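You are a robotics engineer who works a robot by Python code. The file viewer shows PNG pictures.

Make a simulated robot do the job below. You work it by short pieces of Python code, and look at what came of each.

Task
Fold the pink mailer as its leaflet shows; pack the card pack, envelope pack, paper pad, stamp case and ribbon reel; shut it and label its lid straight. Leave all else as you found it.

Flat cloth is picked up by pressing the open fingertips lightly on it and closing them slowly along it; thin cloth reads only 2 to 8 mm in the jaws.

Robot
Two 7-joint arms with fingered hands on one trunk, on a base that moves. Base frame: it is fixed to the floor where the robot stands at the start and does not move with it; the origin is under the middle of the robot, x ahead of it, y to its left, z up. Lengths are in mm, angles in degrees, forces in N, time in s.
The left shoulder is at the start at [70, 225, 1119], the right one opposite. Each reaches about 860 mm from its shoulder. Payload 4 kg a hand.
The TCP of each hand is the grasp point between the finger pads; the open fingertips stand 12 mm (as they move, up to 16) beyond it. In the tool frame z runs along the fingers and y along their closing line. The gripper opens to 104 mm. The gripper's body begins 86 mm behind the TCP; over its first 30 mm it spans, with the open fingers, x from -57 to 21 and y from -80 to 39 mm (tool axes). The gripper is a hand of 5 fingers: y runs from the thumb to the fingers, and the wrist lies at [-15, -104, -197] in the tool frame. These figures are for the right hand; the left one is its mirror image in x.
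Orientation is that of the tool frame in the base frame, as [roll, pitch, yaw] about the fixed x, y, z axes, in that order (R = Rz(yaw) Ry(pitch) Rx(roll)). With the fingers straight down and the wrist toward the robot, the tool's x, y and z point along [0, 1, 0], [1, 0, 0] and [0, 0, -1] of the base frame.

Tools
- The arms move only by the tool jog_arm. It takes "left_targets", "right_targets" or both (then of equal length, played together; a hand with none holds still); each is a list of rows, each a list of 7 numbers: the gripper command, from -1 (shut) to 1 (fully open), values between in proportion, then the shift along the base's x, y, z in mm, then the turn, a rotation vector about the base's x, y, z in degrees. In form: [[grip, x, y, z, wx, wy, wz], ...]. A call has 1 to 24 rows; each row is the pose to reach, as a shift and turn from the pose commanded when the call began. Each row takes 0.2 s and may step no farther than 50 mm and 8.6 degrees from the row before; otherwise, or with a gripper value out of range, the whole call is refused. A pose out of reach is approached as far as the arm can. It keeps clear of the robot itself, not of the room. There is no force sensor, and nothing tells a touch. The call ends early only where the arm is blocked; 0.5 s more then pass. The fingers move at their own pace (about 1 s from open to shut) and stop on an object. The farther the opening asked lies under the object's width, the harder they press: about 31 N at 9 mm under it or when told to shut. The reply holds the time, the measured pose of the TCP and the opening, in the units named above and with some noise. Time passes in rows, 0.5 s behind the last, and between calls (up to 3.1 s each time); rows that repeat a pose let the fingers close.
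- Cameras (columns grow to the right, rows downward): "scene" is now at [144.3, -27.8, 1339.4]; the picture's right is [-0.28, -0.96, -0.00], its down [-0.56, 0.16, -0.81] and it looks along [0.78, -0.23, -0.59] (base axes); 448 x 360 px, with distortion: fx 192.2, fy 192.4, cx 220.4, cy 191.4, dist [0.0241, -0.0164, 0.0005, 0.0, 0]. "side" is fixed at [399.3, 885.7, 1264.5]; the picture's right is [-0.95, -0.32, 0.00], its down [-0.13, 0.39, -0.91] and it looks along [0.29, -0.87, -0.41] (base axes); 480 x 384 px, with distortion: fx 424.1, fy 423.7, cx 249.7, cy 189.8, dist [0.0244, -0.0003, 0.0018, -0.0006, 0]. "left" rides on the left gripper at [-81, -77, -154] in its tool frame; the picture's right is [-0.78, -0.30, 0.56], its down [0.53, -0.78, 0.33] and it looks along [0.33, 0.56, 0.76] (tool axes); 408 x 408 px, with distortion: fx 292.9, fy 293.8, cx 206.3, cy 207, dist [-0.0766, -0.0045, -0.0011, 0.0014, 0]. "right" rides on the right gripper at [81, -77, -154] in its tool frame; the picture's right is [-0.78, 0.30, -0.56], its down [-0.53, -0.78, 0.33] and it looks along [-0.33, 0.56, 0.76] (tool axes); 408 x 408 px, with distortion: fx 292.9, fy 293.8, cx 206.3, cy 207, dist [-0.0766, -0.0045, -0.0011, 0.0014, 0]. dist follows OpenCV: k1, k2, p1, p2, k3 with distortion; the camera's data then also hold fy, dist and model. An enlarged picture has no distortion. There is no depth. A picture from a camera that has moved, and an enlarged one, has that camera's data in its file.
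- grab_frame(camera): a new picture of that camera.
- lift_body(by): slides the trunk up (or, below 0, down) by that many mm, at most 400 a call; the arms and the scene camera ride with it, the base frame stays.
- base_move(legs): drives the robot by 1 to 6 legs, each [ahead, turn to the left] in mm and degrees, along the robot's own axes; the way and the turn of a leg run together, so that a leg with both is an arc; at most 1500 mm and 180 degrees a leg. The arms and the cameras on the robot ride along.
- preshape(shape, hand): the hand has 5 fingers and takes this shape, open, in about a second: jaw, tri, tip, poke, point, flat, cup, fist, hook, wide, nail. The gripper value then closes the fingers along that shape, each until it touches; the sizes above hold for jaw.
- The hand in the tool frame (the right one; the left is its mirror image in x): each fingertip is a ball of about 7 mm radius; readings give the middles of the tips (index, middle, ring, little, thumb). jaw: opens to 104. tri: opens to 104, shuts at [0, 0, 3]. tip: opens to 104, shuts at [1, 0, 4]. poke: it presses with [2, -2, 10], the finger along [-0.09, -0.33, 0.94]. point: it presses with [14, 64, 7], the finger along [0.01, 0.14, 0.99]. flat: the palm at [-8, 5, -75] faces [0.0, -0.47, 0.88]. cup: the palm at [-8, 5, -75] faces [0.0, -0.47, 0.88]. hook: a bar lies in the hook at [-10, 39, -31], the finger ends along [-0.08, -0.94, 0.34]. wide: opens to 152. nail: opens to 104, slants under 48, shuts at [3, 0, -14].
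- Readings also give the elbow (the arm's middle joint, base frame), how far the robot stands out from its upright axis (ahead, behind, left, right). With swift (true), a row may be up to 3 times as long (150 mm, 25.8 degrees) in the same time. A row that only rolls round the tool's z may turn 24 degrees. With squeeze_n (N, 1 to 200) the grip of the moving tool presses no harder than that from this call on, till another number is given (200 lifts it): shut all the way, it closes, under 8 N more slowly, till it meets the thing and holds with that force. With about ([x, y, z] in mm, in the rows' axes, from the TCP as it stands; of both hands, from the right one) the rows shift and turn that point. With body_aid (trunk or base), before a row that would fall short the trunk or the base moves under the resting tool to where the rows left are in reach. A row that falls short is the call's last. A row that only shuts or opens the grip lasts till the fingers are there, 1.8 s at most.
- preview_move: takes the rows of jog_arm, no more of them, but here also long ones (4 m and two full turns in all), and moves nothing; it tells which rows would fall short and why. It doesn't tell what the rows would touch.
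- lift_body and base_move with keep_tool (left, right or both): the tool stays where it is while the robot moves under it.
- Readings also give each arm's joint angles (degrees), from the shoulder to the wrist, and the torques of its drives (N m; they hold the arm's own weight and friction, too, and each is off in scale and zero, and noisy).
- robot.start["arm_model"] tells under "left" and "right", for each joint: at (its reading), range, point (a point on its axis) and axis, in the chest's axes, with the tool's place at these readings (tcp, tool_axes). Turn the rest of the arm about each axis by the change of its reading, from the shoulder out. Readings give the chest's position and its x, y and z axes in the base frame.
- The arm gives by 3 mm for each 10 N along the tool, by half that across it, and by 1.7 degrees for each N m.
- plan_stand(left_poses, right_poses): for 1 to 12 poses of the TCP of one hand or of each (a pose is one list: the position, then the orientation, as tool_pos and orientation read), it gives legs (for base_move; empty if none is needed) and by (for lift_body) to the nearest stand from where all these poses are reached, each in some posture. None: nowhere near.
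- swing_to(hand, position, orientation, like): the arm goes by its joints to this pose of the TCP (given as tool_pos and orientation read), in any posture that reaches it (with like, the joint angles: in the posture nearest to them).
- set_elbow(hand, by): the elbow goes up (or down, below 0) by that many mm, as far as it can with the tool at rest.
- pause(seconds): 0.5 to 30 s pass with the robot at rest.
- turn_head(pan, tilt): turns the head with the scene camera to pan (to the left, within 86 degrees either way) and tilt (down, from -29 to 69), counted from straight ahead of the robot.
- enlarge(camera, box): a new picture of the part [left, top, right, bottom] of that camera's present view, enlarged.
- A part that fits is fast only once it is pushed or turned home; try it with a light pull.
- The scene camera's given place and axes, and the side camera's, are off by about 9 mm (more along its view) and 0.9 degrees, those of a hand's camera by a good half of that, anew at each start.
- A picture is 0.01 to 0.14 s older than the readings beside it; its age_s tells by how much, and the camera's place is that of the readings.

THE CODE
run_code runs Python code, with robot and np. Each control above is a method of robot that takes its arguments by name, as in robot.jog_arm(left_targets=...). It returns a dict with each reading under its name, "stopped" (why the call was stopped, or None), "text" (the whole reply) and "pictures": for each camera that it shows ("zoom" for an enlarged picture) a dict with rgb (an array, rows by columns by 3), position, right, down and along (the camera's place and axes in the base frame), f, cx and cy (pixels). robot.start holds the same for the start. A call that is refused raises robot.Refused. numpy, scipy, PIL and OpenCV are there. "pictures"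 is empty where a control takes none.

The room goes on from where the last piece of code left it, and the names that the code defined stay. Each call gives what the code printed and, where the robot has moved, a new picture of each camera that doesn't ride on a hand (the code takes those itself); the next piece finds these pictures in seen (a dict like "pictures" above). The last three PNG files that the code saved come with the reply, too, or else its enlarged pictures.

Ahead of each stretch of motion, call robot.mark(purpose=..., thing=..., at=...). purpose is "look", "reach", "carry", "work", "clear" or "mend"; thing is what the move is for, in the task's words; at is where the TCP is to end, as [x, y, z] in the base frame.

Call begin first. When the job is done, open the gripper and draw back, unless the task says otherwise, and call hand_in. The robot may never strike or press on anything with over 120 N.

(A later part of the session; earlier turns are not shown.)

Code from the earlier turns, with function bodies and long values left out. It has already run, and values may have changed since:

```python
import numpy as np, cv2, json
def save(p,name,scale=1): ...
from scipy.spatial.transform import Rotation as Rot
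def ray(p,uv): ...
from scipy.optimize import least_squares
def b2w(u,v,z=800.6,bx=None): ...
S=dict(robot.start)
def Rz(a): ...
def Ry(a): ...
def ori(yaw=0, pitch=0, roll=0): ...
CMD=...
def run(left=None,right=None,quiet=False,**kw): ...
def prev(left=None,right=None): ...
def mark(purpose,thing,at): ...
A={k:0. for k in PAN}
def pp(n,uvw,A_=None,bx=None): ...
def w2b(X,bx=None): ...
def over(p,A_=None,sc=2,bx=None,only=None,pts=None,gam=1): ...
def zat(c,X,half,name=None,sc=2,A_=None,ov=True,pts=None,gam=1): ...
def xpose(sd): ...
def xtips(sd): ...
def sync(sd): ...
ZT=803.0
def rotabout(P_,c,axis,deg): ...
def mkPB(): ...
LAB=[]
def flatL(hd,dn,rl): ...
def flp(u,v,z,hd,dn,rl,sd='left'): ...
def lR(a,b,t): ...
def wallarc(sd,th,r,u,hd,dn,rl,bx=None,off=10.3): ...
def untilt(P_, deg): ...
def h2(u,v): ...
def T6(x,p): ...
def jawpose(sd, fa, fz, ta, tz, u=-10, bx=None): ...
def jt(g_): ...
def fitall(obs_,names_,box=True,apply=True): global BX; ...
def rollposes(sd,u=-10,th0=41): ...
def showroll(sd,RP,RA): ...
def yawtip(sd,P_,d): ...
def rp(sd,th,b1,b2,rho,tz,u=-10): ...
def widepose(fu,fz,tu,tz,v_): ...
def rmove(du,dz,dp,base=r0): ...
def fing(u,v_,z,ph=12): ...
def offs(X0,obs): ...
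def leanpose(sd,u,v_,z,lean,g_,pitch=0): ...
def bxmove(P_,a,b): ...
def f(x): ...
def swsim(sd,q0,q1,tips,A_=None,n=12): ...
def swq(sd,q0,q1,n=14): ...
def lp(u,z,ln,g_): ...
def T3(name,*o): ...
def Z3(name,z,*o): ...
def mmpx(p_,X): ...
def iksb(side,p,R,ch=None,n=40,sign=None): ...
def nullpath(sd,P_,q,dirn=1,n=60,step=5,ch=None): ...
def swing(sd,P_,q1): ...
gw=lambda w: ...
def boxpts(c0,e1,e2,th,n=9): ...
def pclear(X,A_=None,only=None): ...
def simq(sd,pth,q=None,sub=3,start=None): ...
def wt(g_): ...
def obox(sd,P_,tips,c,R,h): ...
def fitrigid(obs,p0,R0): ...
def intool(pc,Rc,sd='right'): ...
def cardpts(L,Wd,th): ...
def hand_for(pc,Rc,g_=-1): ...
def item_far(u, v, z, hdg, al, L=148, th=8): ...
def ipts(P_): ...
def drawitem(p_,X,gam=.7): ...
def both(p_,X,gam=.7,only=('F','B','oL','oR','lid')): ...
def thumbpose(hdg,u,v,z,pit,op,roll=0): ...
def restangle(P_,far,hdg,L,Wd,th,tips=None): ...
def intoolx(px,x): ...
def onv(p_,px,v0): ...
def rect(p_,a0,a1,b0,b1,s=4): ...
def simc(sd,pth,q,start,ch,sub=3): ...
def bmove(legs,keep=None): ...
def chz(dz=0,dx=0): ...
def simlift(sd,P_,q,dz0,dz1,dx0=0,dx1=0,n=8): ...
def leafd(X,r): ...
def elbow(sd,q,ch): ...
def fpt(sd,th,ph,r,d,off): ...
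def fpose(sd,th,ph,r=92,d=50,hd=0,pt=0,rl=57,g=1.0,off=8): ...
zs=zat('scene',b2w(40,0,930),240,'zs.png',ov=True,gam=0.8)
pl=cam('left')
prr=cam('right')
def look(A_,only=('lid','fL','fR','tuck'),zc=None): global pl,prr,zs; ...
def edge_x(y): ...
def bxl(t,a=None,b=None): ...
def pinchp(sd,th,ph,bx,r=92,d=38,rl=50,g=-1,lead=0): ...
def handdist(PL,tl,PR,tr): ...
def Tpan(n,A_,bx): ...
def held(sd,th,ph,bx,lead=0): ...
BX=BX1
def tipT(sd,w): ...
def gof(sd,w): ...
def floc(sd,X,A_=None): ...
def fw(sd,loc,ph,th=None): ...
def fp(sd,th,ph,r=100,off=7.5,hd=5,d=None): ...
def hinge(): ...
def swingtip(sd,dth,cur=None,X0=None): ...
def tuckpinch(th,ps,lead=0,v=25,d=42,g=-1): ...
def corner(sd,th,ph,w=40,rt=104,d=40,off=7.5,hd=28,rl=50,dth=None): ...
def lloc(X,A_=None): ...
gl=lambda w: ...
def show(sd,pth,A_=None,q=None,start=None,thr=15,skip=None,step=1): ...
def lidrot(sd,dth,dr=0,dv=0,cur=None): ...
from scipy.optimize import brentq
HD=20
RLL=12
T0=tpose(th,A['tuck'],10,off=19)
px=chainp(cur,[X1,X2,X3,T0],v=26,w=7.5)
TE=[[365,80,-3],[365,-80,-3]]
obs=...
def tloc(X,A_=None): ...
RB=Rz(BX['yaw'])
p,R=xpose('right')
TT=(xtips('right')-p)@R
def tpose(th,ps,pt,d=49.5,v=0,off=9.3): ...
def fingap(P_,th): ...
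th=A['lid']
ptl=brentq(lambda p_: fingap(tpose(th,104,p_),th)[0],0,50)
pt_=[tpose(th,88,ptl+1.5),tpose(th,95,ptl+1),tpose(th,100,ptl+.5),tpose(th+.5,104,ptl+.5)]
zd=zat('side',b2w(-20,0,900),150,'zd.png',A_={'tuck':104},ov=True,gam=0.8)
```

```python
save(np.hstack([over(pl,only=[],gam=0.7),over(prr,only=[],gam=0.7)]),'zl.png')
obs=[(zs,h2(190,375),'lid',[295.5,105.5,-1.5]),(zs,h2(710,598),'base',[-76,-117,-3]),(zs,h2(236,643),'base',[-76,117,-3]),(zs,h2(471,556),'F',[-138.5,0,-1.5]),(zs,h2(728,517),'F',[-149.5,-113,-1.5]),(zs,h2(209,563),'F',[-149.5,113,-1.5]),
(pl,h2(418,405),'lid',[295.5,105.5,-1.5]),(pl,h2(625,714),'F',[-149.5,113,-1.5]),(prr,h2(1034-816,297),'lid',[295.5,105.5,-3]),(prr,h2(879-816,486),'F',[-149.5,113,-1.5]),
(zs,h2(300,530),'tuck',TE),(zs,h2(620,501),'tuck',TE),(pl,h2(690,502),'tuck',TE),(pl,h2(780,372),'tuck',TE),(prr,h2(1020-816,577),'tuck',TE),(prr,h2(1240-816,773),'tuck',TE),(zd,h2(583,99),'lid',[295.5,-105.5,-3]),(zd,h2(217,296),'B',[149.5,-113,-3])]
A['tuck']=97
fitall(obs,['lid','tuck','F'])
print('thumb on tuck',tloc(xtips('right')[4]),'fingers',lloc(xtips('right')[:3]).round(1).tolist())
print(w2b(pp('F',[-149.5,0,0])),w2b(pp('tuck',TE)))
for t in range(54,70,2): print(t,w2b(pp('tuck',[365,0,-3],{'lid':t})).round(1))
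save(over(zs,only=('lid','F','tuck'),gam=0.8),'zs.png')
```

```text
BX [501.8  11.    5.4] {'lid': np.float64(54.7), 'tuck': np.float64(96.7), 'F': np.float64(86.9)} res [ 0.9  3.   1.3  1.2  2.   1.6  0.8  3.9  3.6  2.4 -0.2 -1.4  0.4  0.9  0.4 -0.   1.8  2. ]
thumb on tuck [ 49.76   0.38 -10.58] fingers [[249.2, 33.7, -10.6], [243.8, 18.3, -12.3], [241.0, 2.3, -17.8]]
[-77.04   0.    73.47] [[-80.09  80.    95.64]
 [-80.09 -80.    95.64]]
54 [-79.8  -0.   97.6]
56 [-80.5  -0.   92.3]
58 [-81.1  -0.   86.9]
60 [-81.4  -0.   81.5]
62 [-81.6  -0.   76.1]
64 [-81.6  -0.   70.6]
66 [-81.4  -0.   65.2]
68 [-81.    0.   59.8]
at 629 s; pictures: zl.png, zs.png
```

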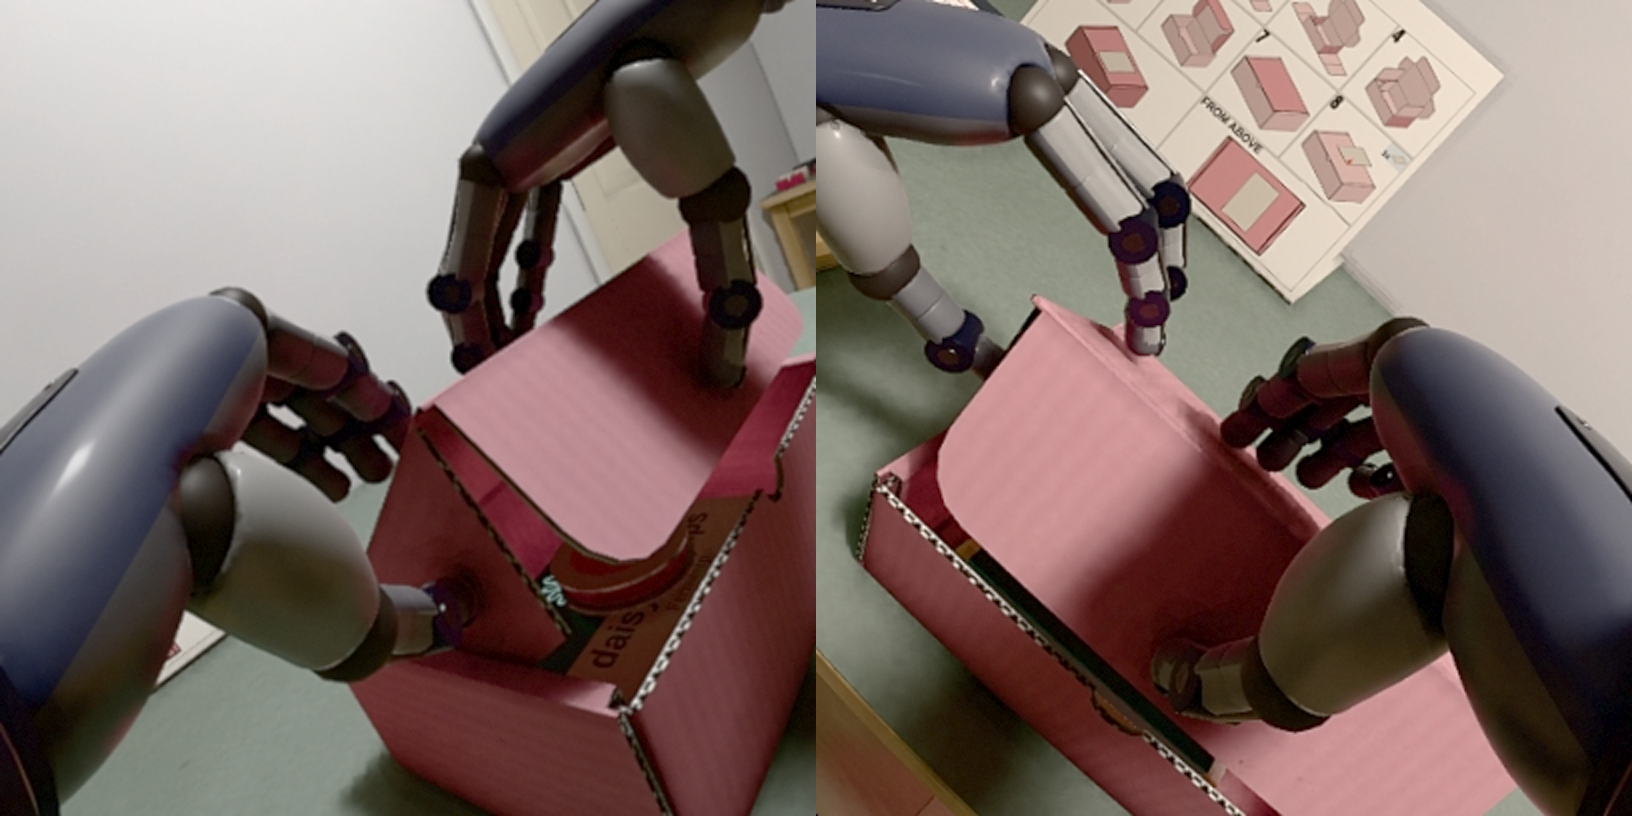

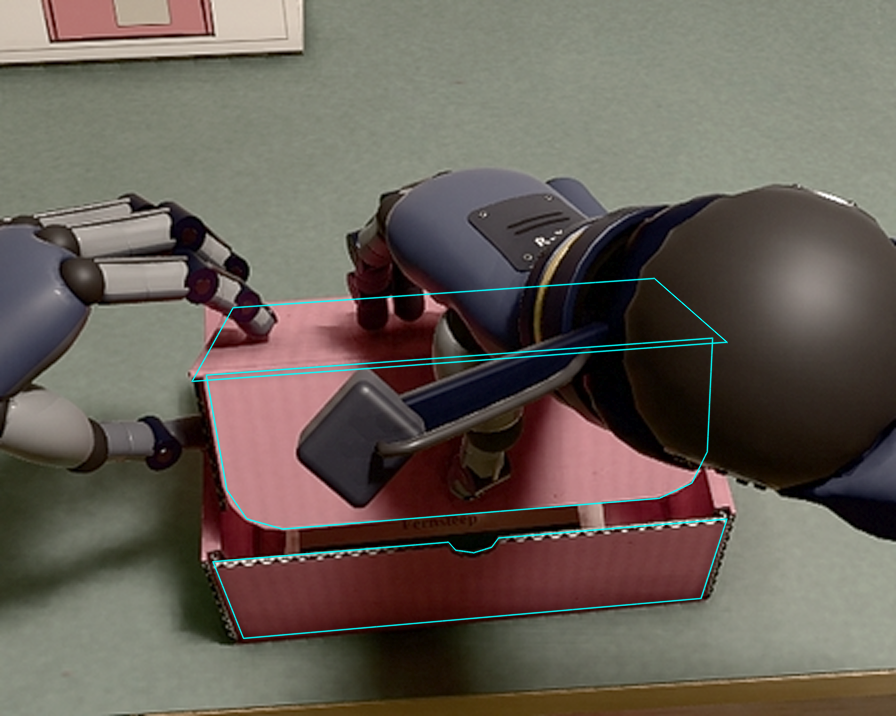

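```python
sync('right'); RB=Rz(BX['yaw'])
p,R=xpose('right'); TT=(xtips('right')-p)@R; w0=66
lt=tloc(xtips('right')[4]); li=lloc(xtips('right')[0]); R_now=R
def two(th,ps,dd=0):
    Xt=pp('tuck',[295.5+lt[0]+dd,lt[1],lt[2]],{'lid':th,'tuck':ps}); Xi=pp('lid',li,{'lid':th})
    def f(x):
        Rr=Rot.from_rotvec(RB@np.array([0,-1.,0])*np.radians(x[0])).as_matrix()@R_now
        v_=Rr@((TT[0]+[0,x[1]/2,0])-(TT[4]-[0,x[1]/2,0])); return ((v_-(Xi-Xt))@RB)[[0,2]]
    x=least_squares(f,[0,0]).x
    Rr=Rot.from_rotvec(RB@np.array([0,-1.,0])*np.radians(x[0])).as_matrix()@R_now
    return [Xt-Rr@(TT[4]-[0,x[1]/2,0]),Rr,gw(w0+x[1])],x
pe=[]
for t,s_ in ((55.5,104),(57,105),(59,105),(60.5,105)):
    P_,x=two(t,s_); pe.append(P_); print(t,s_,x.round(1),(P_[0]-CMD['right'][0]).round(1),w2b(pp('tuck',[365,0,-3],{'lid':t,'tuck':s_})).round(1))
mark('work','pink mailer lid tuck',pe[-1][0])
if prev(right=pe): run(right=pe)
look({'tuck':105,'lid':60.5},only=('F','tuck'),zc=b2w(0,0,910))
zl_=zat('left',b2w(-75,60,880),60,None); zr_=zat('right',b2w(-75,40,880),80,None)
save(np.hstack([over(zl_,only=[],gam=0.6),over(zr_,only=[],gam=0.6)]),'z2.png')
```

```text
55.5 104 [ 4.6 -4.2] [ 1.8 -0.5 -3.2] [-72.4  -0.   89.9]
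57 105 [ 6.7 -4.7] [ 0.8 -0.7 -6.3] [-71.6  -0.   85.7]
59 105 [ 8.7 -4.7] [ -0.9  -0.8 -10.2] [-71.9   0.   80.6]
60.5 105 [10.2 -4.7] [ -2.1  -1.  -13.1] [-72.    0.   76.8]
every row is in reach
right t 630.6 pos [458.72  22.56 922.26] err(box) [-1.2   1.31  1.92] rot err [-0.2   0.07 -0.08] gap 62.9 q [ 47.  28. -66. 132.   9. -78.  58.]
at 631 s; pictures: scene, side, zl.png, zs.png, z2.png
```

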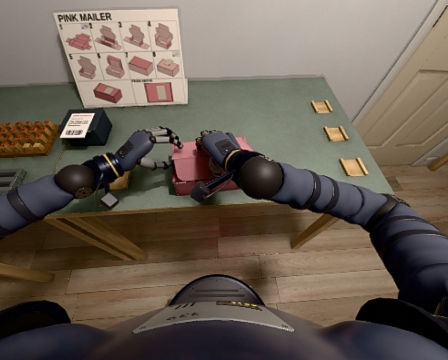

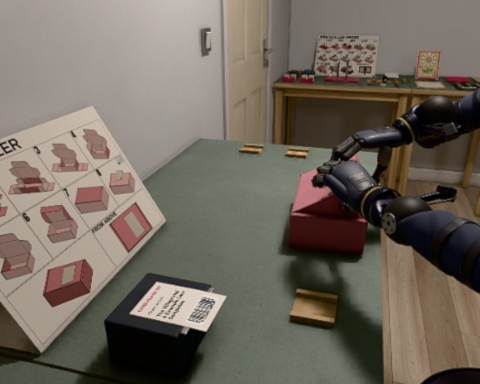

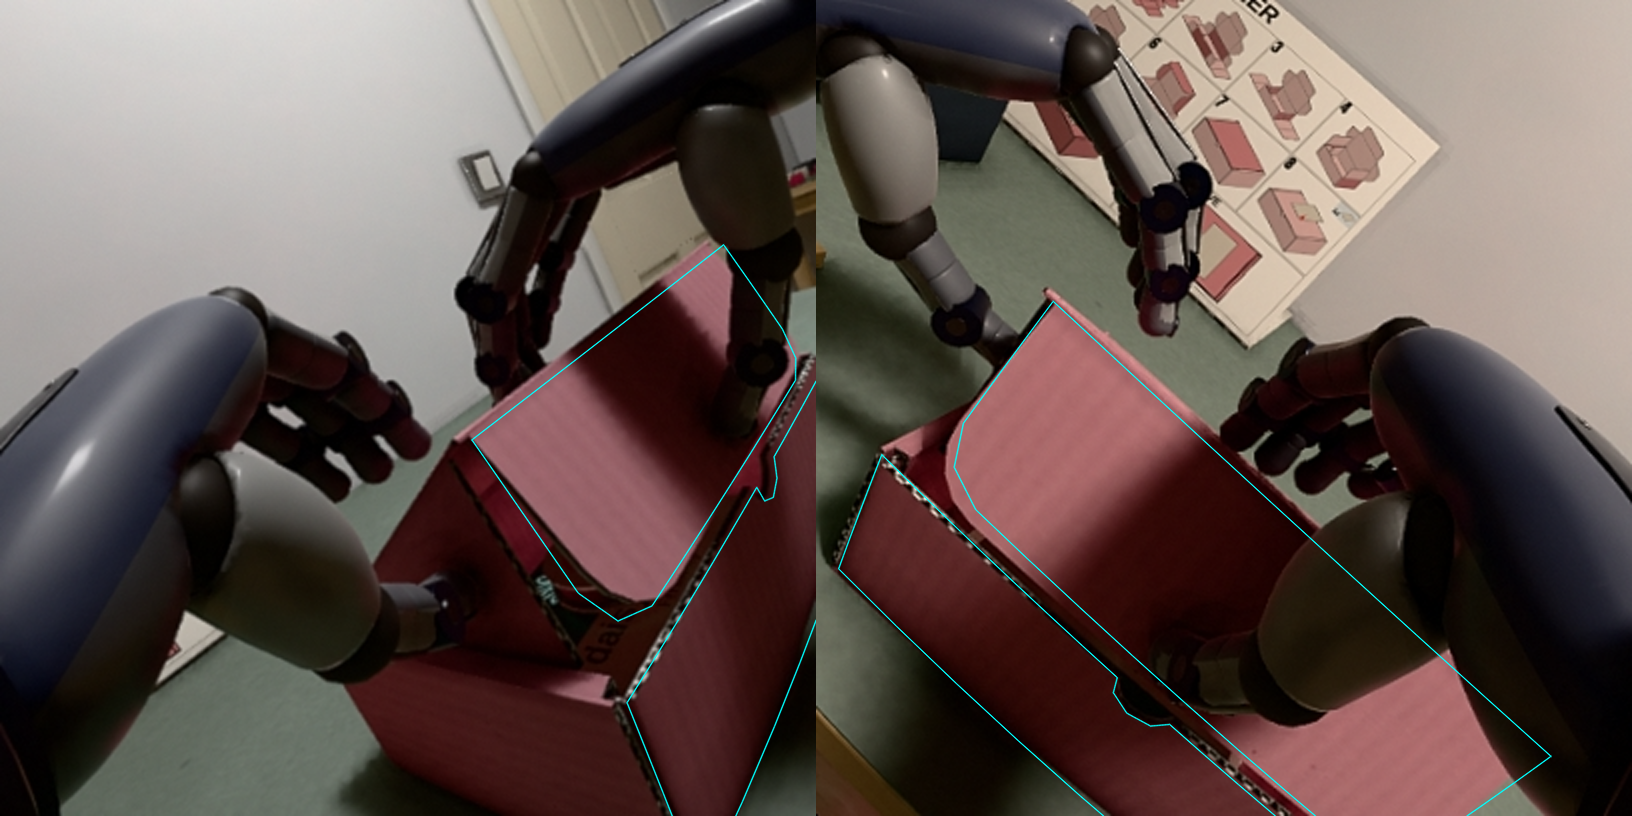

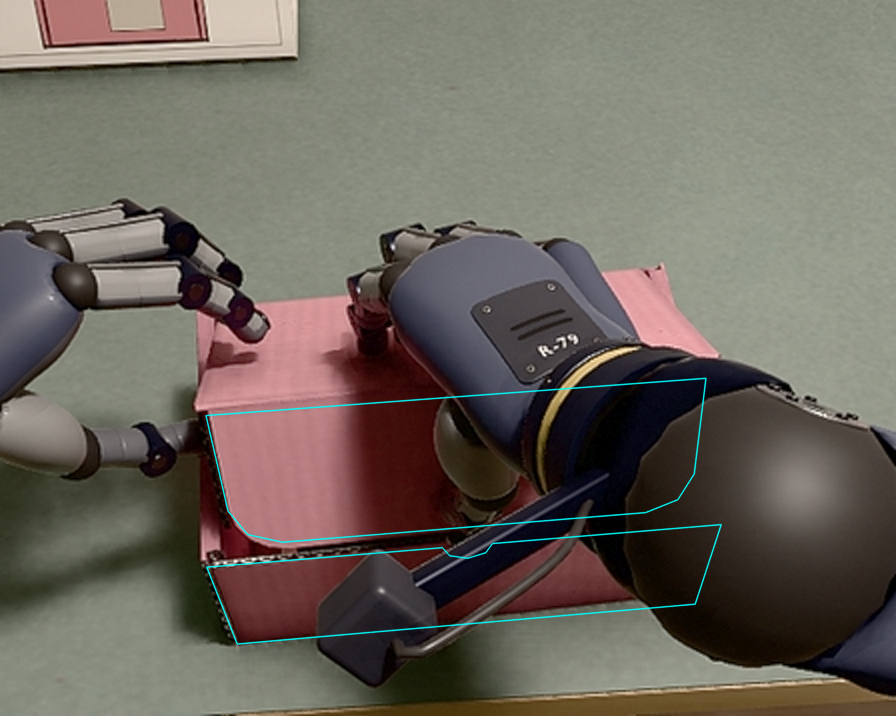

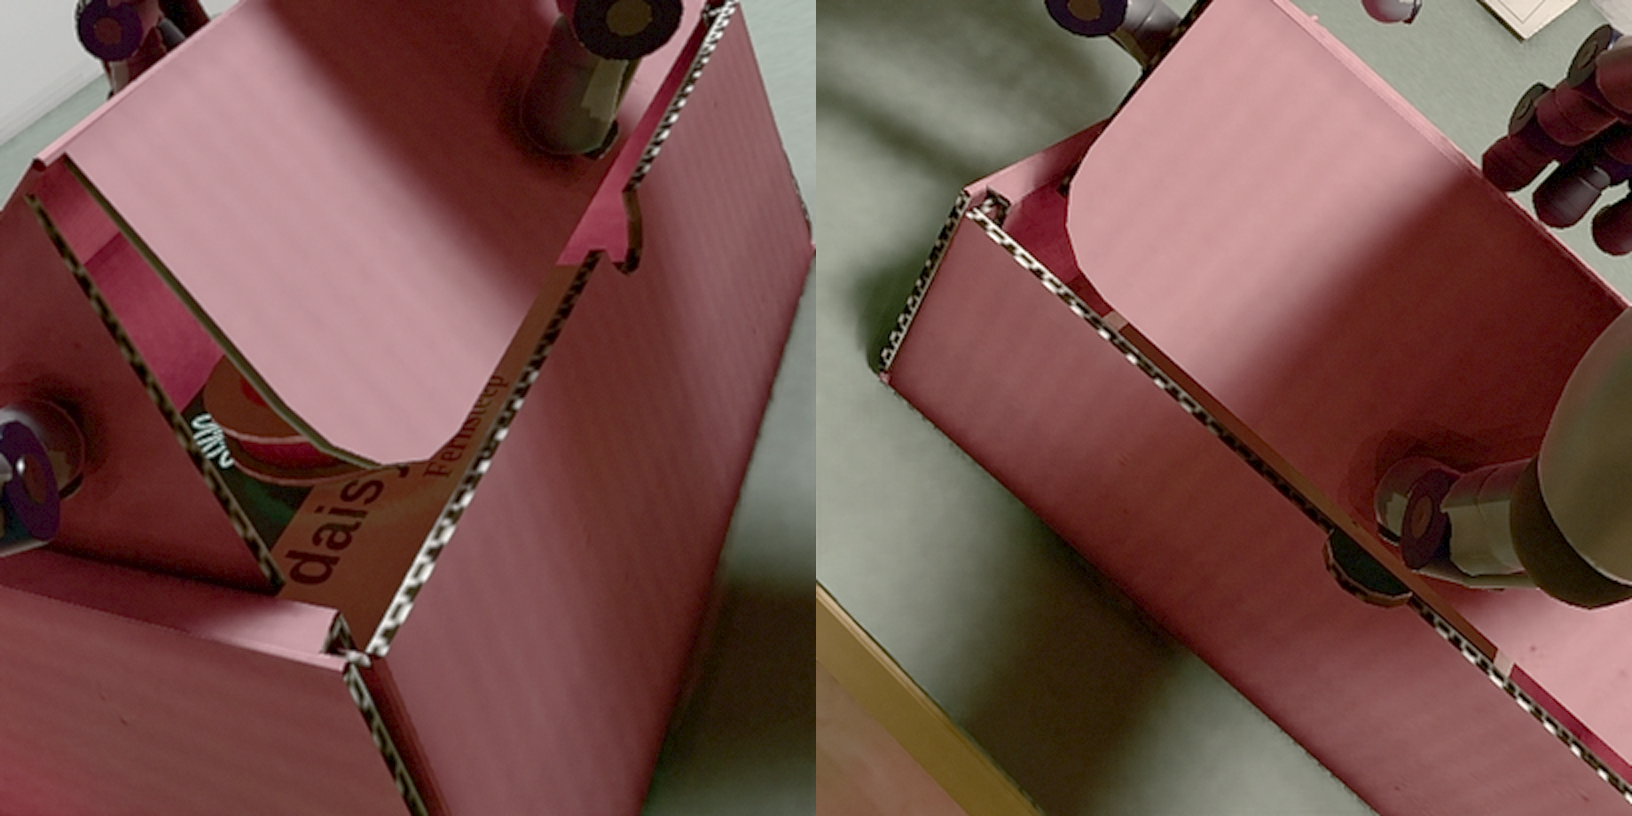

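```python
def line3(o1,o2):
    ns=[];ds=[]
    for p_,pts in (o1,o2):
        V=np.array([ray(p_,h2(*u))[1] for u in pts]); n=np.linalg.svd(V)[2][-1]; ns.append(n); ds.append(n@p_['position'])
    out=[]
    for v in (80,0,-80):
        ev=RB@np.array([0,1.,0]); out.append(w2b(np.linalg.solve(np.array(ns+[ev]),ds+[ev@b2w(0,v,0)])))
    return np.array(out)
print(line3((zl_,[(500,368),(560,262),(640,130)]),(zr_,[(384,387),(484,476),(734,692)])).round(1))
print(line3((zl_,[(420,575),(520,400),(690,80)]),(zr_,[(234,280),(434,460),(744,728)])).round(1))
print(zl_['position'],zr_['position'], w2b(zl_['position']),w2b(zr_['position']))
obs=[(zs,h2(196,412),'lid',[295.5,105.5,-1.5]),(zs,h2(233,645),'base',[-76,117,-3]),(zs,h2(207,562),'F',[-149.5,113,-1.5]),(zs,h2(661,265),'B',[149.5,-113,-3]),
(zl_,h2(38,163),'lid',[295.5,105.5,-1.5]),(zl_,h2(372,655),'F',[-149.5,113,-1.5]),(zr_,h2(161,213),'F',[-149.5,113,-1.5]),(zr_,h2(71,380),'base',[-76,117,-3]),(prr,h2(230,291),'lid',[295.5,105.5,-3]),
(zl_,h2(500,368),'tuck',TE),(zl_,h2(640,130),'tuck',TE),(zr_,h2(384,387),'tuck',TE),(zr_,h2(734,692),'tuck',TE)]
FE=[[-149.5,100,-1.5],[-149.5,-100,-1.5]]
obs+=[(zl_,h2(420,575),'F',FE),(zl_,h2(690,80),'F',FE),(zr_,h2(234,280),'F',FE),(zr_,h2(744,728),'F',FE)]
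A.update({'lid':60,'tuck':103})
fitall(obs,['lid','tuck','F'])
print(w2b(pp('F',[-149.5,0,0])),w2b(pp('tuck',[365,0,-3])))
```

```text
[[-101.9   80.   110.2]
 [ -95.8    0.   105.9]
 [ -89.6  -80.   101.6]]
[[ -99.8   80.   102.9]
 [-107.     0.   115.6]
 [-114.2  -80.   128.4]]
[317.63 194.79 983.91] [ 303.85   31.01 1034.62] [-166.27  200.14  180.91] [-195.26   38.35  231.62]
BX [507.4  10.7   6.6] {'lid': np.float64(60.6), 'tuck': np.float64(98.6), 'F': np.float64(86.1)} res [ 0.2  0.6  2.6  1.8  1.4  1.   1.6  1.7  1.9 -0.4 -1.   1.1  0.1  0.4 -1.6  1.3  0.3]
[-78.12   0.    73.43] [-79.42  -0.    79.06]
at 631 s; pictures: none, as the robot has not moved
```

```python
sync('left'); sync('right'); RB=Rz(BX['yaw'])
print(w2b(xtips('left')).round(1)); print(w2b(xtips('right')).round(1))
cur=CMD['left']; Xt=xtips('left')[4]; tb=w2b(Xt); t0=cur[1].T@(Xt-cur[0]); print(t0,tipT('left',40)[4],tipT('left',84)[4])
def lthumb(u,v,z,w): return [b2w(u,v,ZT+z)-cur[1]@(t0+tipT('left',w)[4]-tipT('left',40)[4]),cur[1],gl(w)]
LP=[lthumb(tb[0],tb[1]+2,tb[2],58),lthumb(tb[0]-2,115,tb[2]-5,74),lthumb(tb[0]-3,115,88,84),lthumb(tb[0]-3,115,82.5,84),lthumb(tb[0]-3,115,79,84)]
show('left',LP,{'fL':89,'fR':89},thr=16)
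print([handdist(P_,jt(P_[2]),CMD['right'],jt(gl(62))) for P_ in LP])
```

```text
[[-10.2  84.4 141.9]
 [  4.9  93.4 138.6]
 [ 17.9 104.4 138.9]
 [ 27.3 120.2 145.6]
 [-31.6 113.3 101.1]]
[[-14.9  35.1 132.5]
 [ -8.9  19.  131.4]
 [ -4.8   3.2 134.4]
 [ -3.  -11.5 144.9]
 [-80.5   6.3  99.7]]
[ -0.7 -27.8   3.5] [ -0.  -28.    6.4] [ -0.   -50.     4.68]
l True [ 29  66 -51 123  57  -1  15] [-15 100 130] [ 153  519 1015] {'fL': (-1, 'thumbtip'), 'sL': (16, 'thumbtip')}
l True [ 28  65 -50 123  57  -2  14] [-12  96 131] [ 155  515 1009] {'eFL': (15, 'thumbtip'), 'fL': (-1, 'thumbtip'), 'oL': (13, 'thumbtip'), 'sL': (11, 'thumbtip'), 'iL': (13, 'thumbtip')}
l True [ 28  64 -51 122  57  -2  14] [-11  93 126] [ 157  512 1004] {'eFL': (7, 'thumbtip'), 'fL': (-2, 'thumbtip'), 'oL': (5, 'thumbtip'), 'sL': (3, 'thumbtip'), 'iL': (5, 'thumbtip')}
l True [ 28  63 -52 122  56  -1  14] [-11  93 120] [ 157  512 1003] {'eFL': (2, 'thumbtip'), 'fL': (-2, 'thumbtip'), 'oL': (-1, 'thumbtip'), 'sL': (-2, 'thumbtip'), 'iL': (-1, 'thumbtip')}
l True [ 28  63 -52 122  56  -1  13] [-11  93 117] [ 158  511 1002] {'eFL': (-2, 'thumbtip'), 'fL': (-2, 'thumbtip'), 'oL': (-4, 'thumbtip'), 'sL': (-6, 'thumbtip'), 'iL': (-4, 'thumbtip')}
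[(28, 'indextip', 'index'), (26, 'indextip', 'index'), (25, 'indextip', 'index'), (23, 'indextip', 'index'), (23, 'indextip', 'index')]
at 631 s; pictures: none, as the robot has not moved
```

```python
LP[-1]=lthumb(tb[0]-3,115,79.5,84)
mark('work','pink mailer',LP[-1][0])
if prev(left=LP) and run(left=LP):
    print(w2b(xtips('left')[4]))
    p,R=xpose('right'); TT=(xtips('right')-p)@R; w0=76*(CMD['right'][2]+1)
    lt=tloc(xtips('right')[4]); li=lloc(xtips('right')[0]); R_now=R; print(lt,li,w0)
    pe=[]
    for t,s_ in ((60.2,105.5),(60.6,105.5)):
        P_,x=two(t,s_); pe.append(P_); print(t,s_,x.round(1),(P_[0]-CMD['right'][0]).round(1))
    mark('work','pink mailer lid tuck',pe[-1][0])
    if prev(right=pe): run(right=pe)
look({'tuck':105.5,'lid':60.6},only=('F','tuck'),zc=b2w(0,0,910))
zl_=zat('left',b2w(-75,60,880),60,None); zr_=zat('right',b2w(-75,40,880),80,None)
save(np.hstack([over(zl_,only=[],gam=0.6),over(zr_,only=[],gam=0.6)]),'z2.png')
```

```text
every row is in reach
left t 632.1 pos [484.64 103.76 925.68] err(box) [-1.25  2.46  5.62] rot err [ 0.31  0.15 -0.06] gap 82.8 q [ 29.  64. -51. 122.  57.  -2.  14.]
[-35.   116.24  84.66]
[ 51.2    4.15 -10.13] [255.2   33.65  -9.23] 61.25216563818945
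60.2 105.5 [ 3.7 -3.8] [ 3.1 -1.3 -1.1]
60.6 105.5 [ 4.1 -3.8] [ 2.8 -1.4 -2. ]
every row is in reach
right t 633.0 pos [459.07  21.11 920.62] err(box) [-2.47  0.19  0.33] rot err [ 0.15 -0.25 -0.03] gap 57.6 q [ 45.  29. -68. 132.   2. -75.  58.]
at 633 s; pictures: scene, side, zl.png, zs.png, z2.png
```

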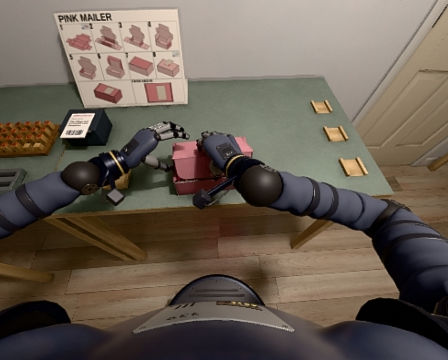

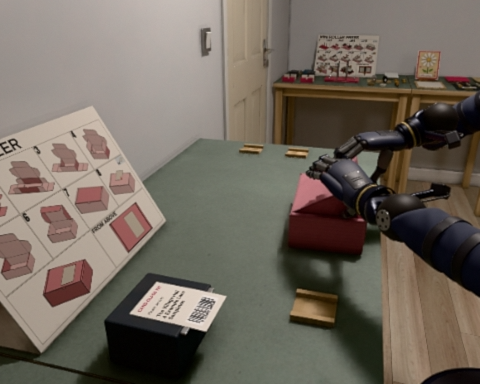

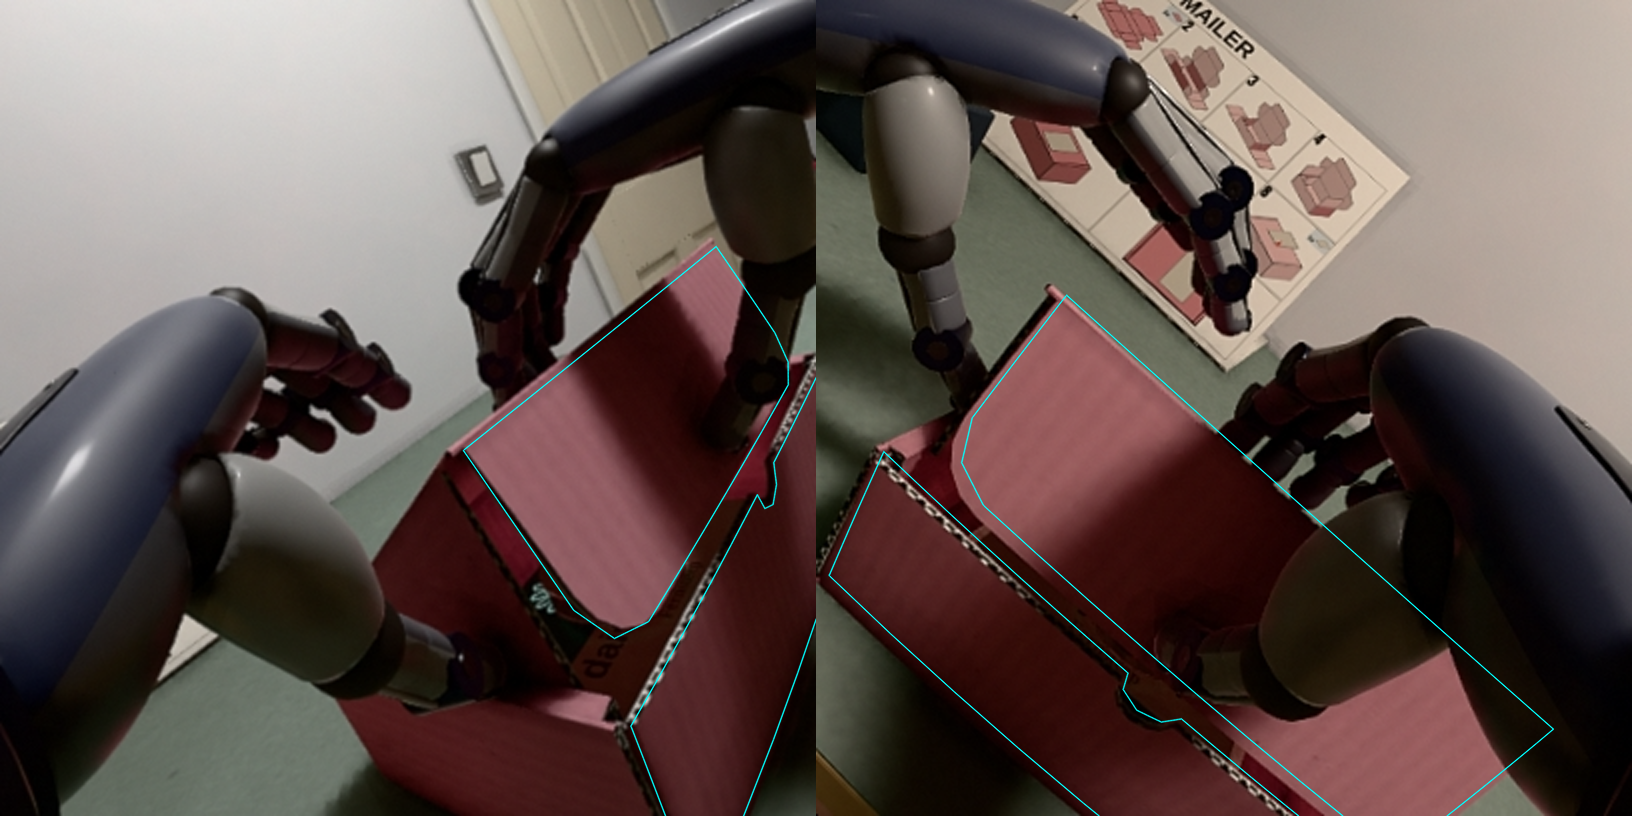

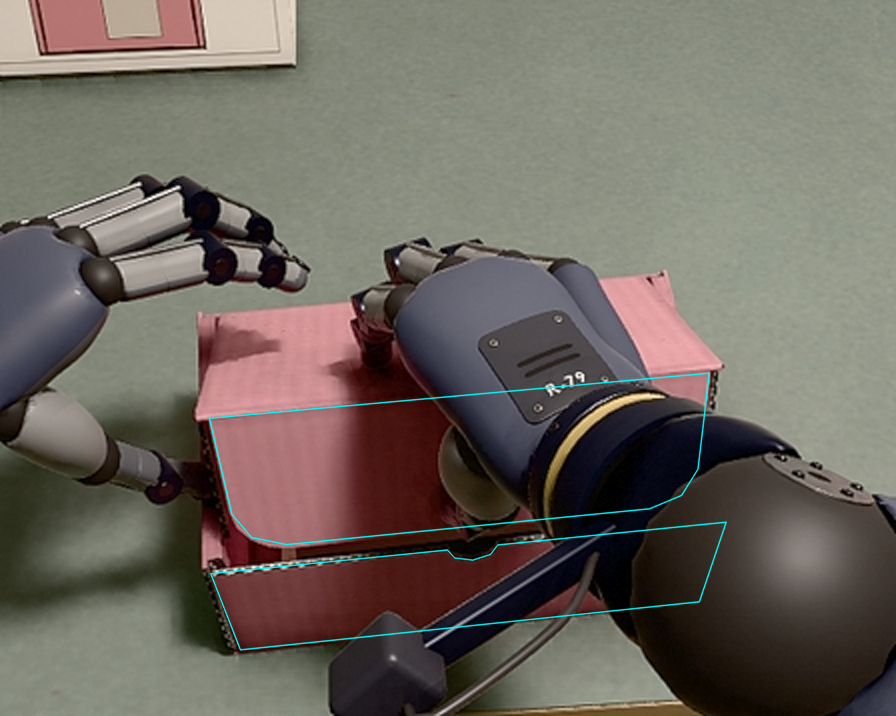

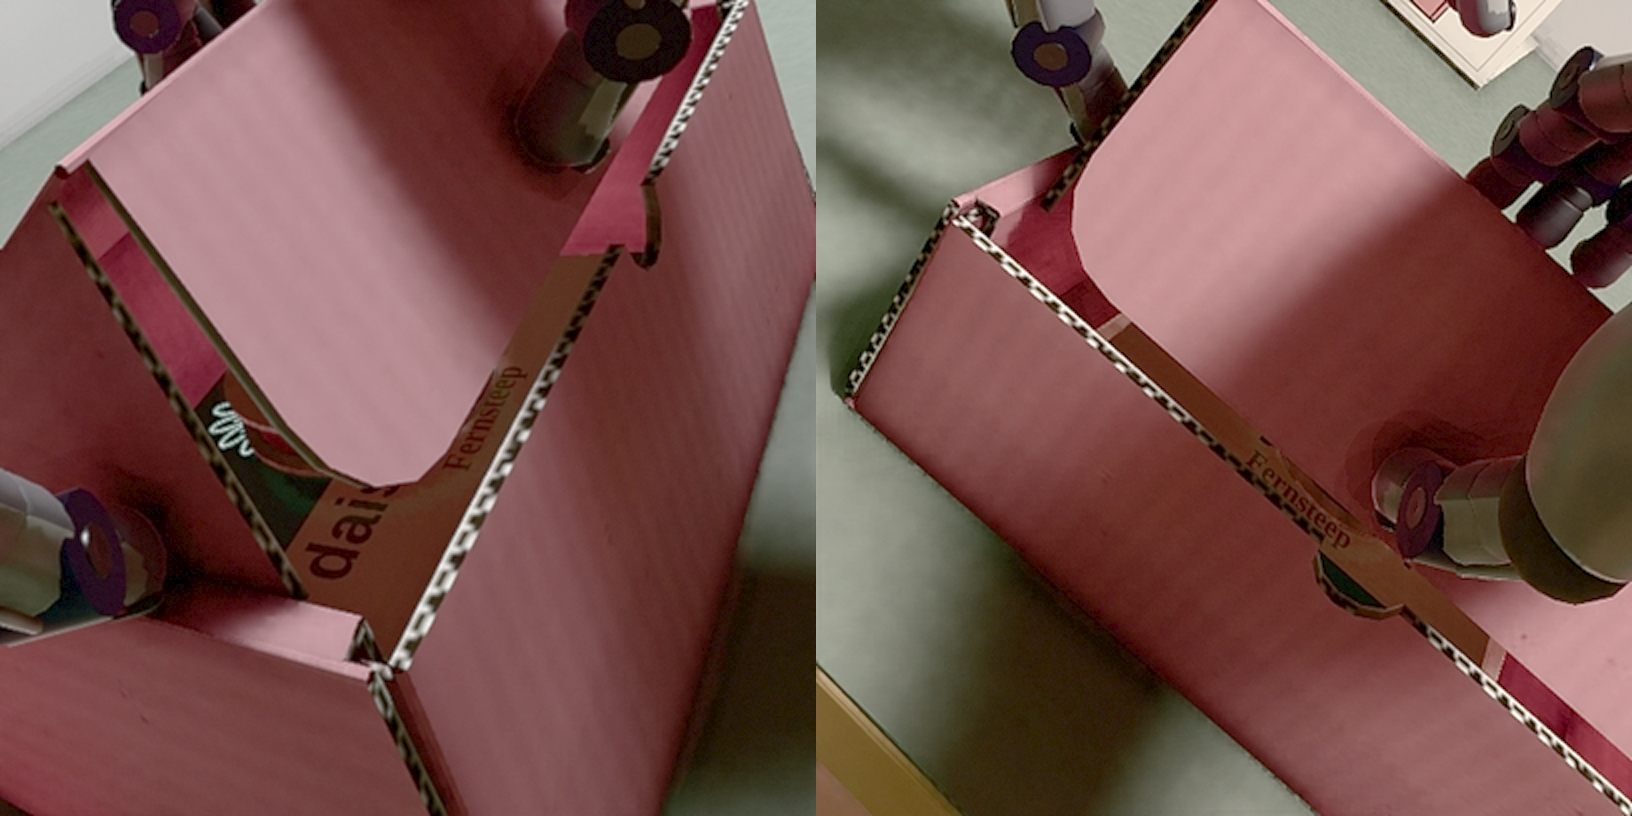

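```python
A.update({'lid':60.6,'tuck':104}); sync('right'); c,ax=hinge()
cur=CMD['right']
def keeprot(P_,dth,frac):
    Q=rotabout(P_,c,ax,dth); Xt=Q[0]+Q[1]@TT[4]; R_=rotabout(P_,c,ax,dth*frac)[1]
    return [Xt-R_@TT[4],R_,P_[2]]
pe=[rotabout(cur,c,ax,t) for t in (2,4,6)]
show('right',pe,[{'lid':60.6+t} for t in (2,4,6)],thr=14)
if prev(right=pe): run(right=pe)
A['lid']=66.6
look(None,only=('F','tuck'),zc=b2w(0,0,900))
zl_=zat('left',b2w(-75,60,880),60,None); zr_=zat('right',b2w(-75,20,880),100,None)
save(np.hstack([over(zl_,only=[],gam=0.6),over(zr_,only=[],gam=0.6)]),'z2.png')
```

```text
r True [ 44  29 -69 133  -2 -74  59] [-48  16 113] [ 271 -372  930] {'F': (9, 'thumbtip'), 'lid': (-4, 'indextip'), 'tuck': (-2, 'thumbtip')}
r True [ 42  30 -70 133  -6 -72  59] [-50  16 109] [ 264 -374  925] {'F': (5, 'thumbtip'), 'lid': (-4, 'indextip'), 'tuck': (-2, 'thumbtip')}
r True [ 41  30 -71 133 -10 -71  60] [-51  16 105] [ 258 -377  921] {'F': (0, 'thumbtip'), 'lid': (-4, 'indextip'), 'tuck': (-2, 'thumbtip')}
every row is in reach
right t 634.1 pos [457.    19.33 908.23] err(box) [ 1.64 -1.53  0.43] rot err [-0.11  0.16 -0.17] gap 58.3 q [ 40.  30. -71. 132. -10. -71.  59.]
at 634 s; pictures: scene, side, zl.png, zs.png, z2.png
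```

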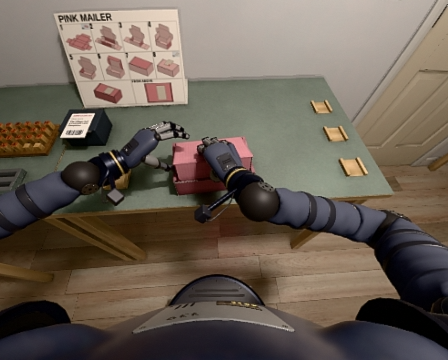

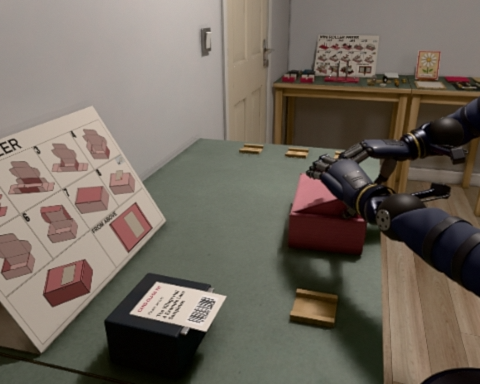

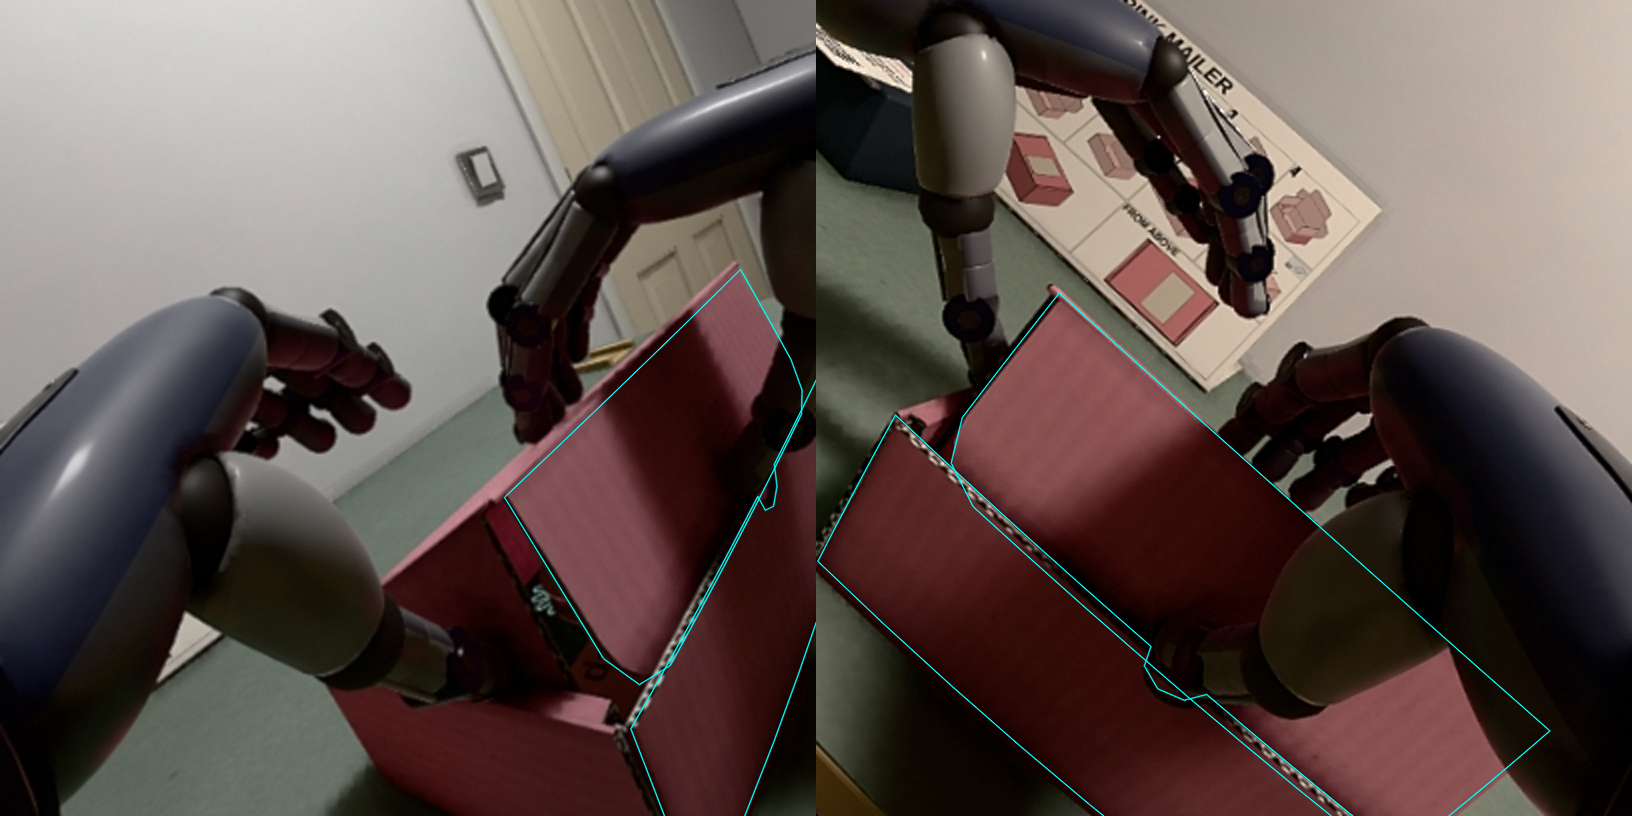

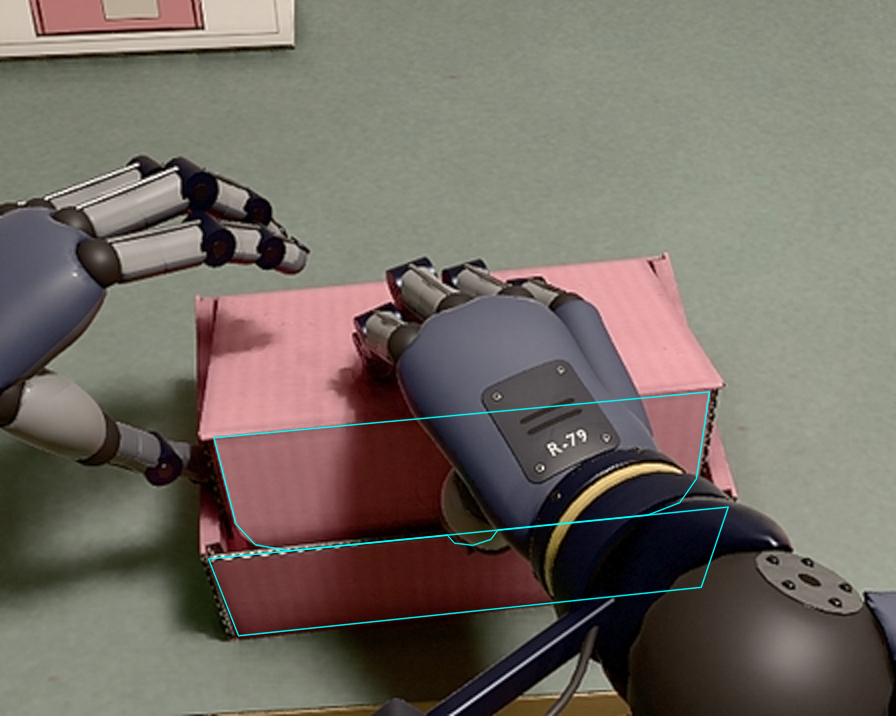

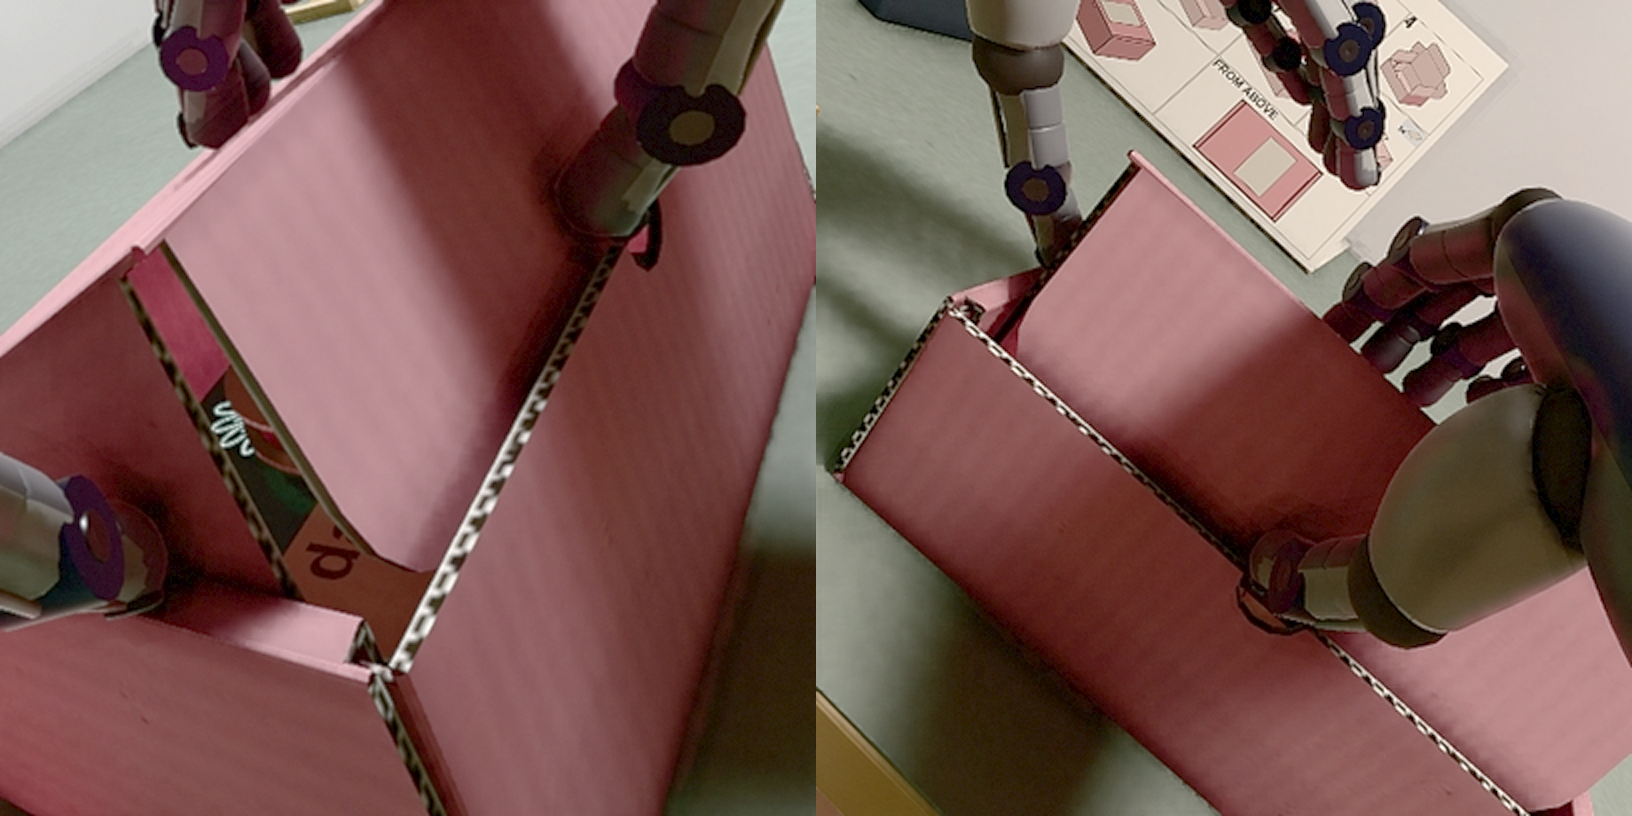

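```python
Xl=np.array([640,457,855.])
z1=zat('scene',Xl,110,'z1.png',ov=False,gam=0.55,pts=np.array(LAB))
z2=zat('side',Xl,120,'z2.png',ov=False,gam=0.55,pts=np.array(LAB))
z3=zat('right',np.array([885,250,880.]),130,'z3.png',ov=False,gam=0.9)
```

```text
at 634 s; pictures: z1.png, z2.png, z3.png
```

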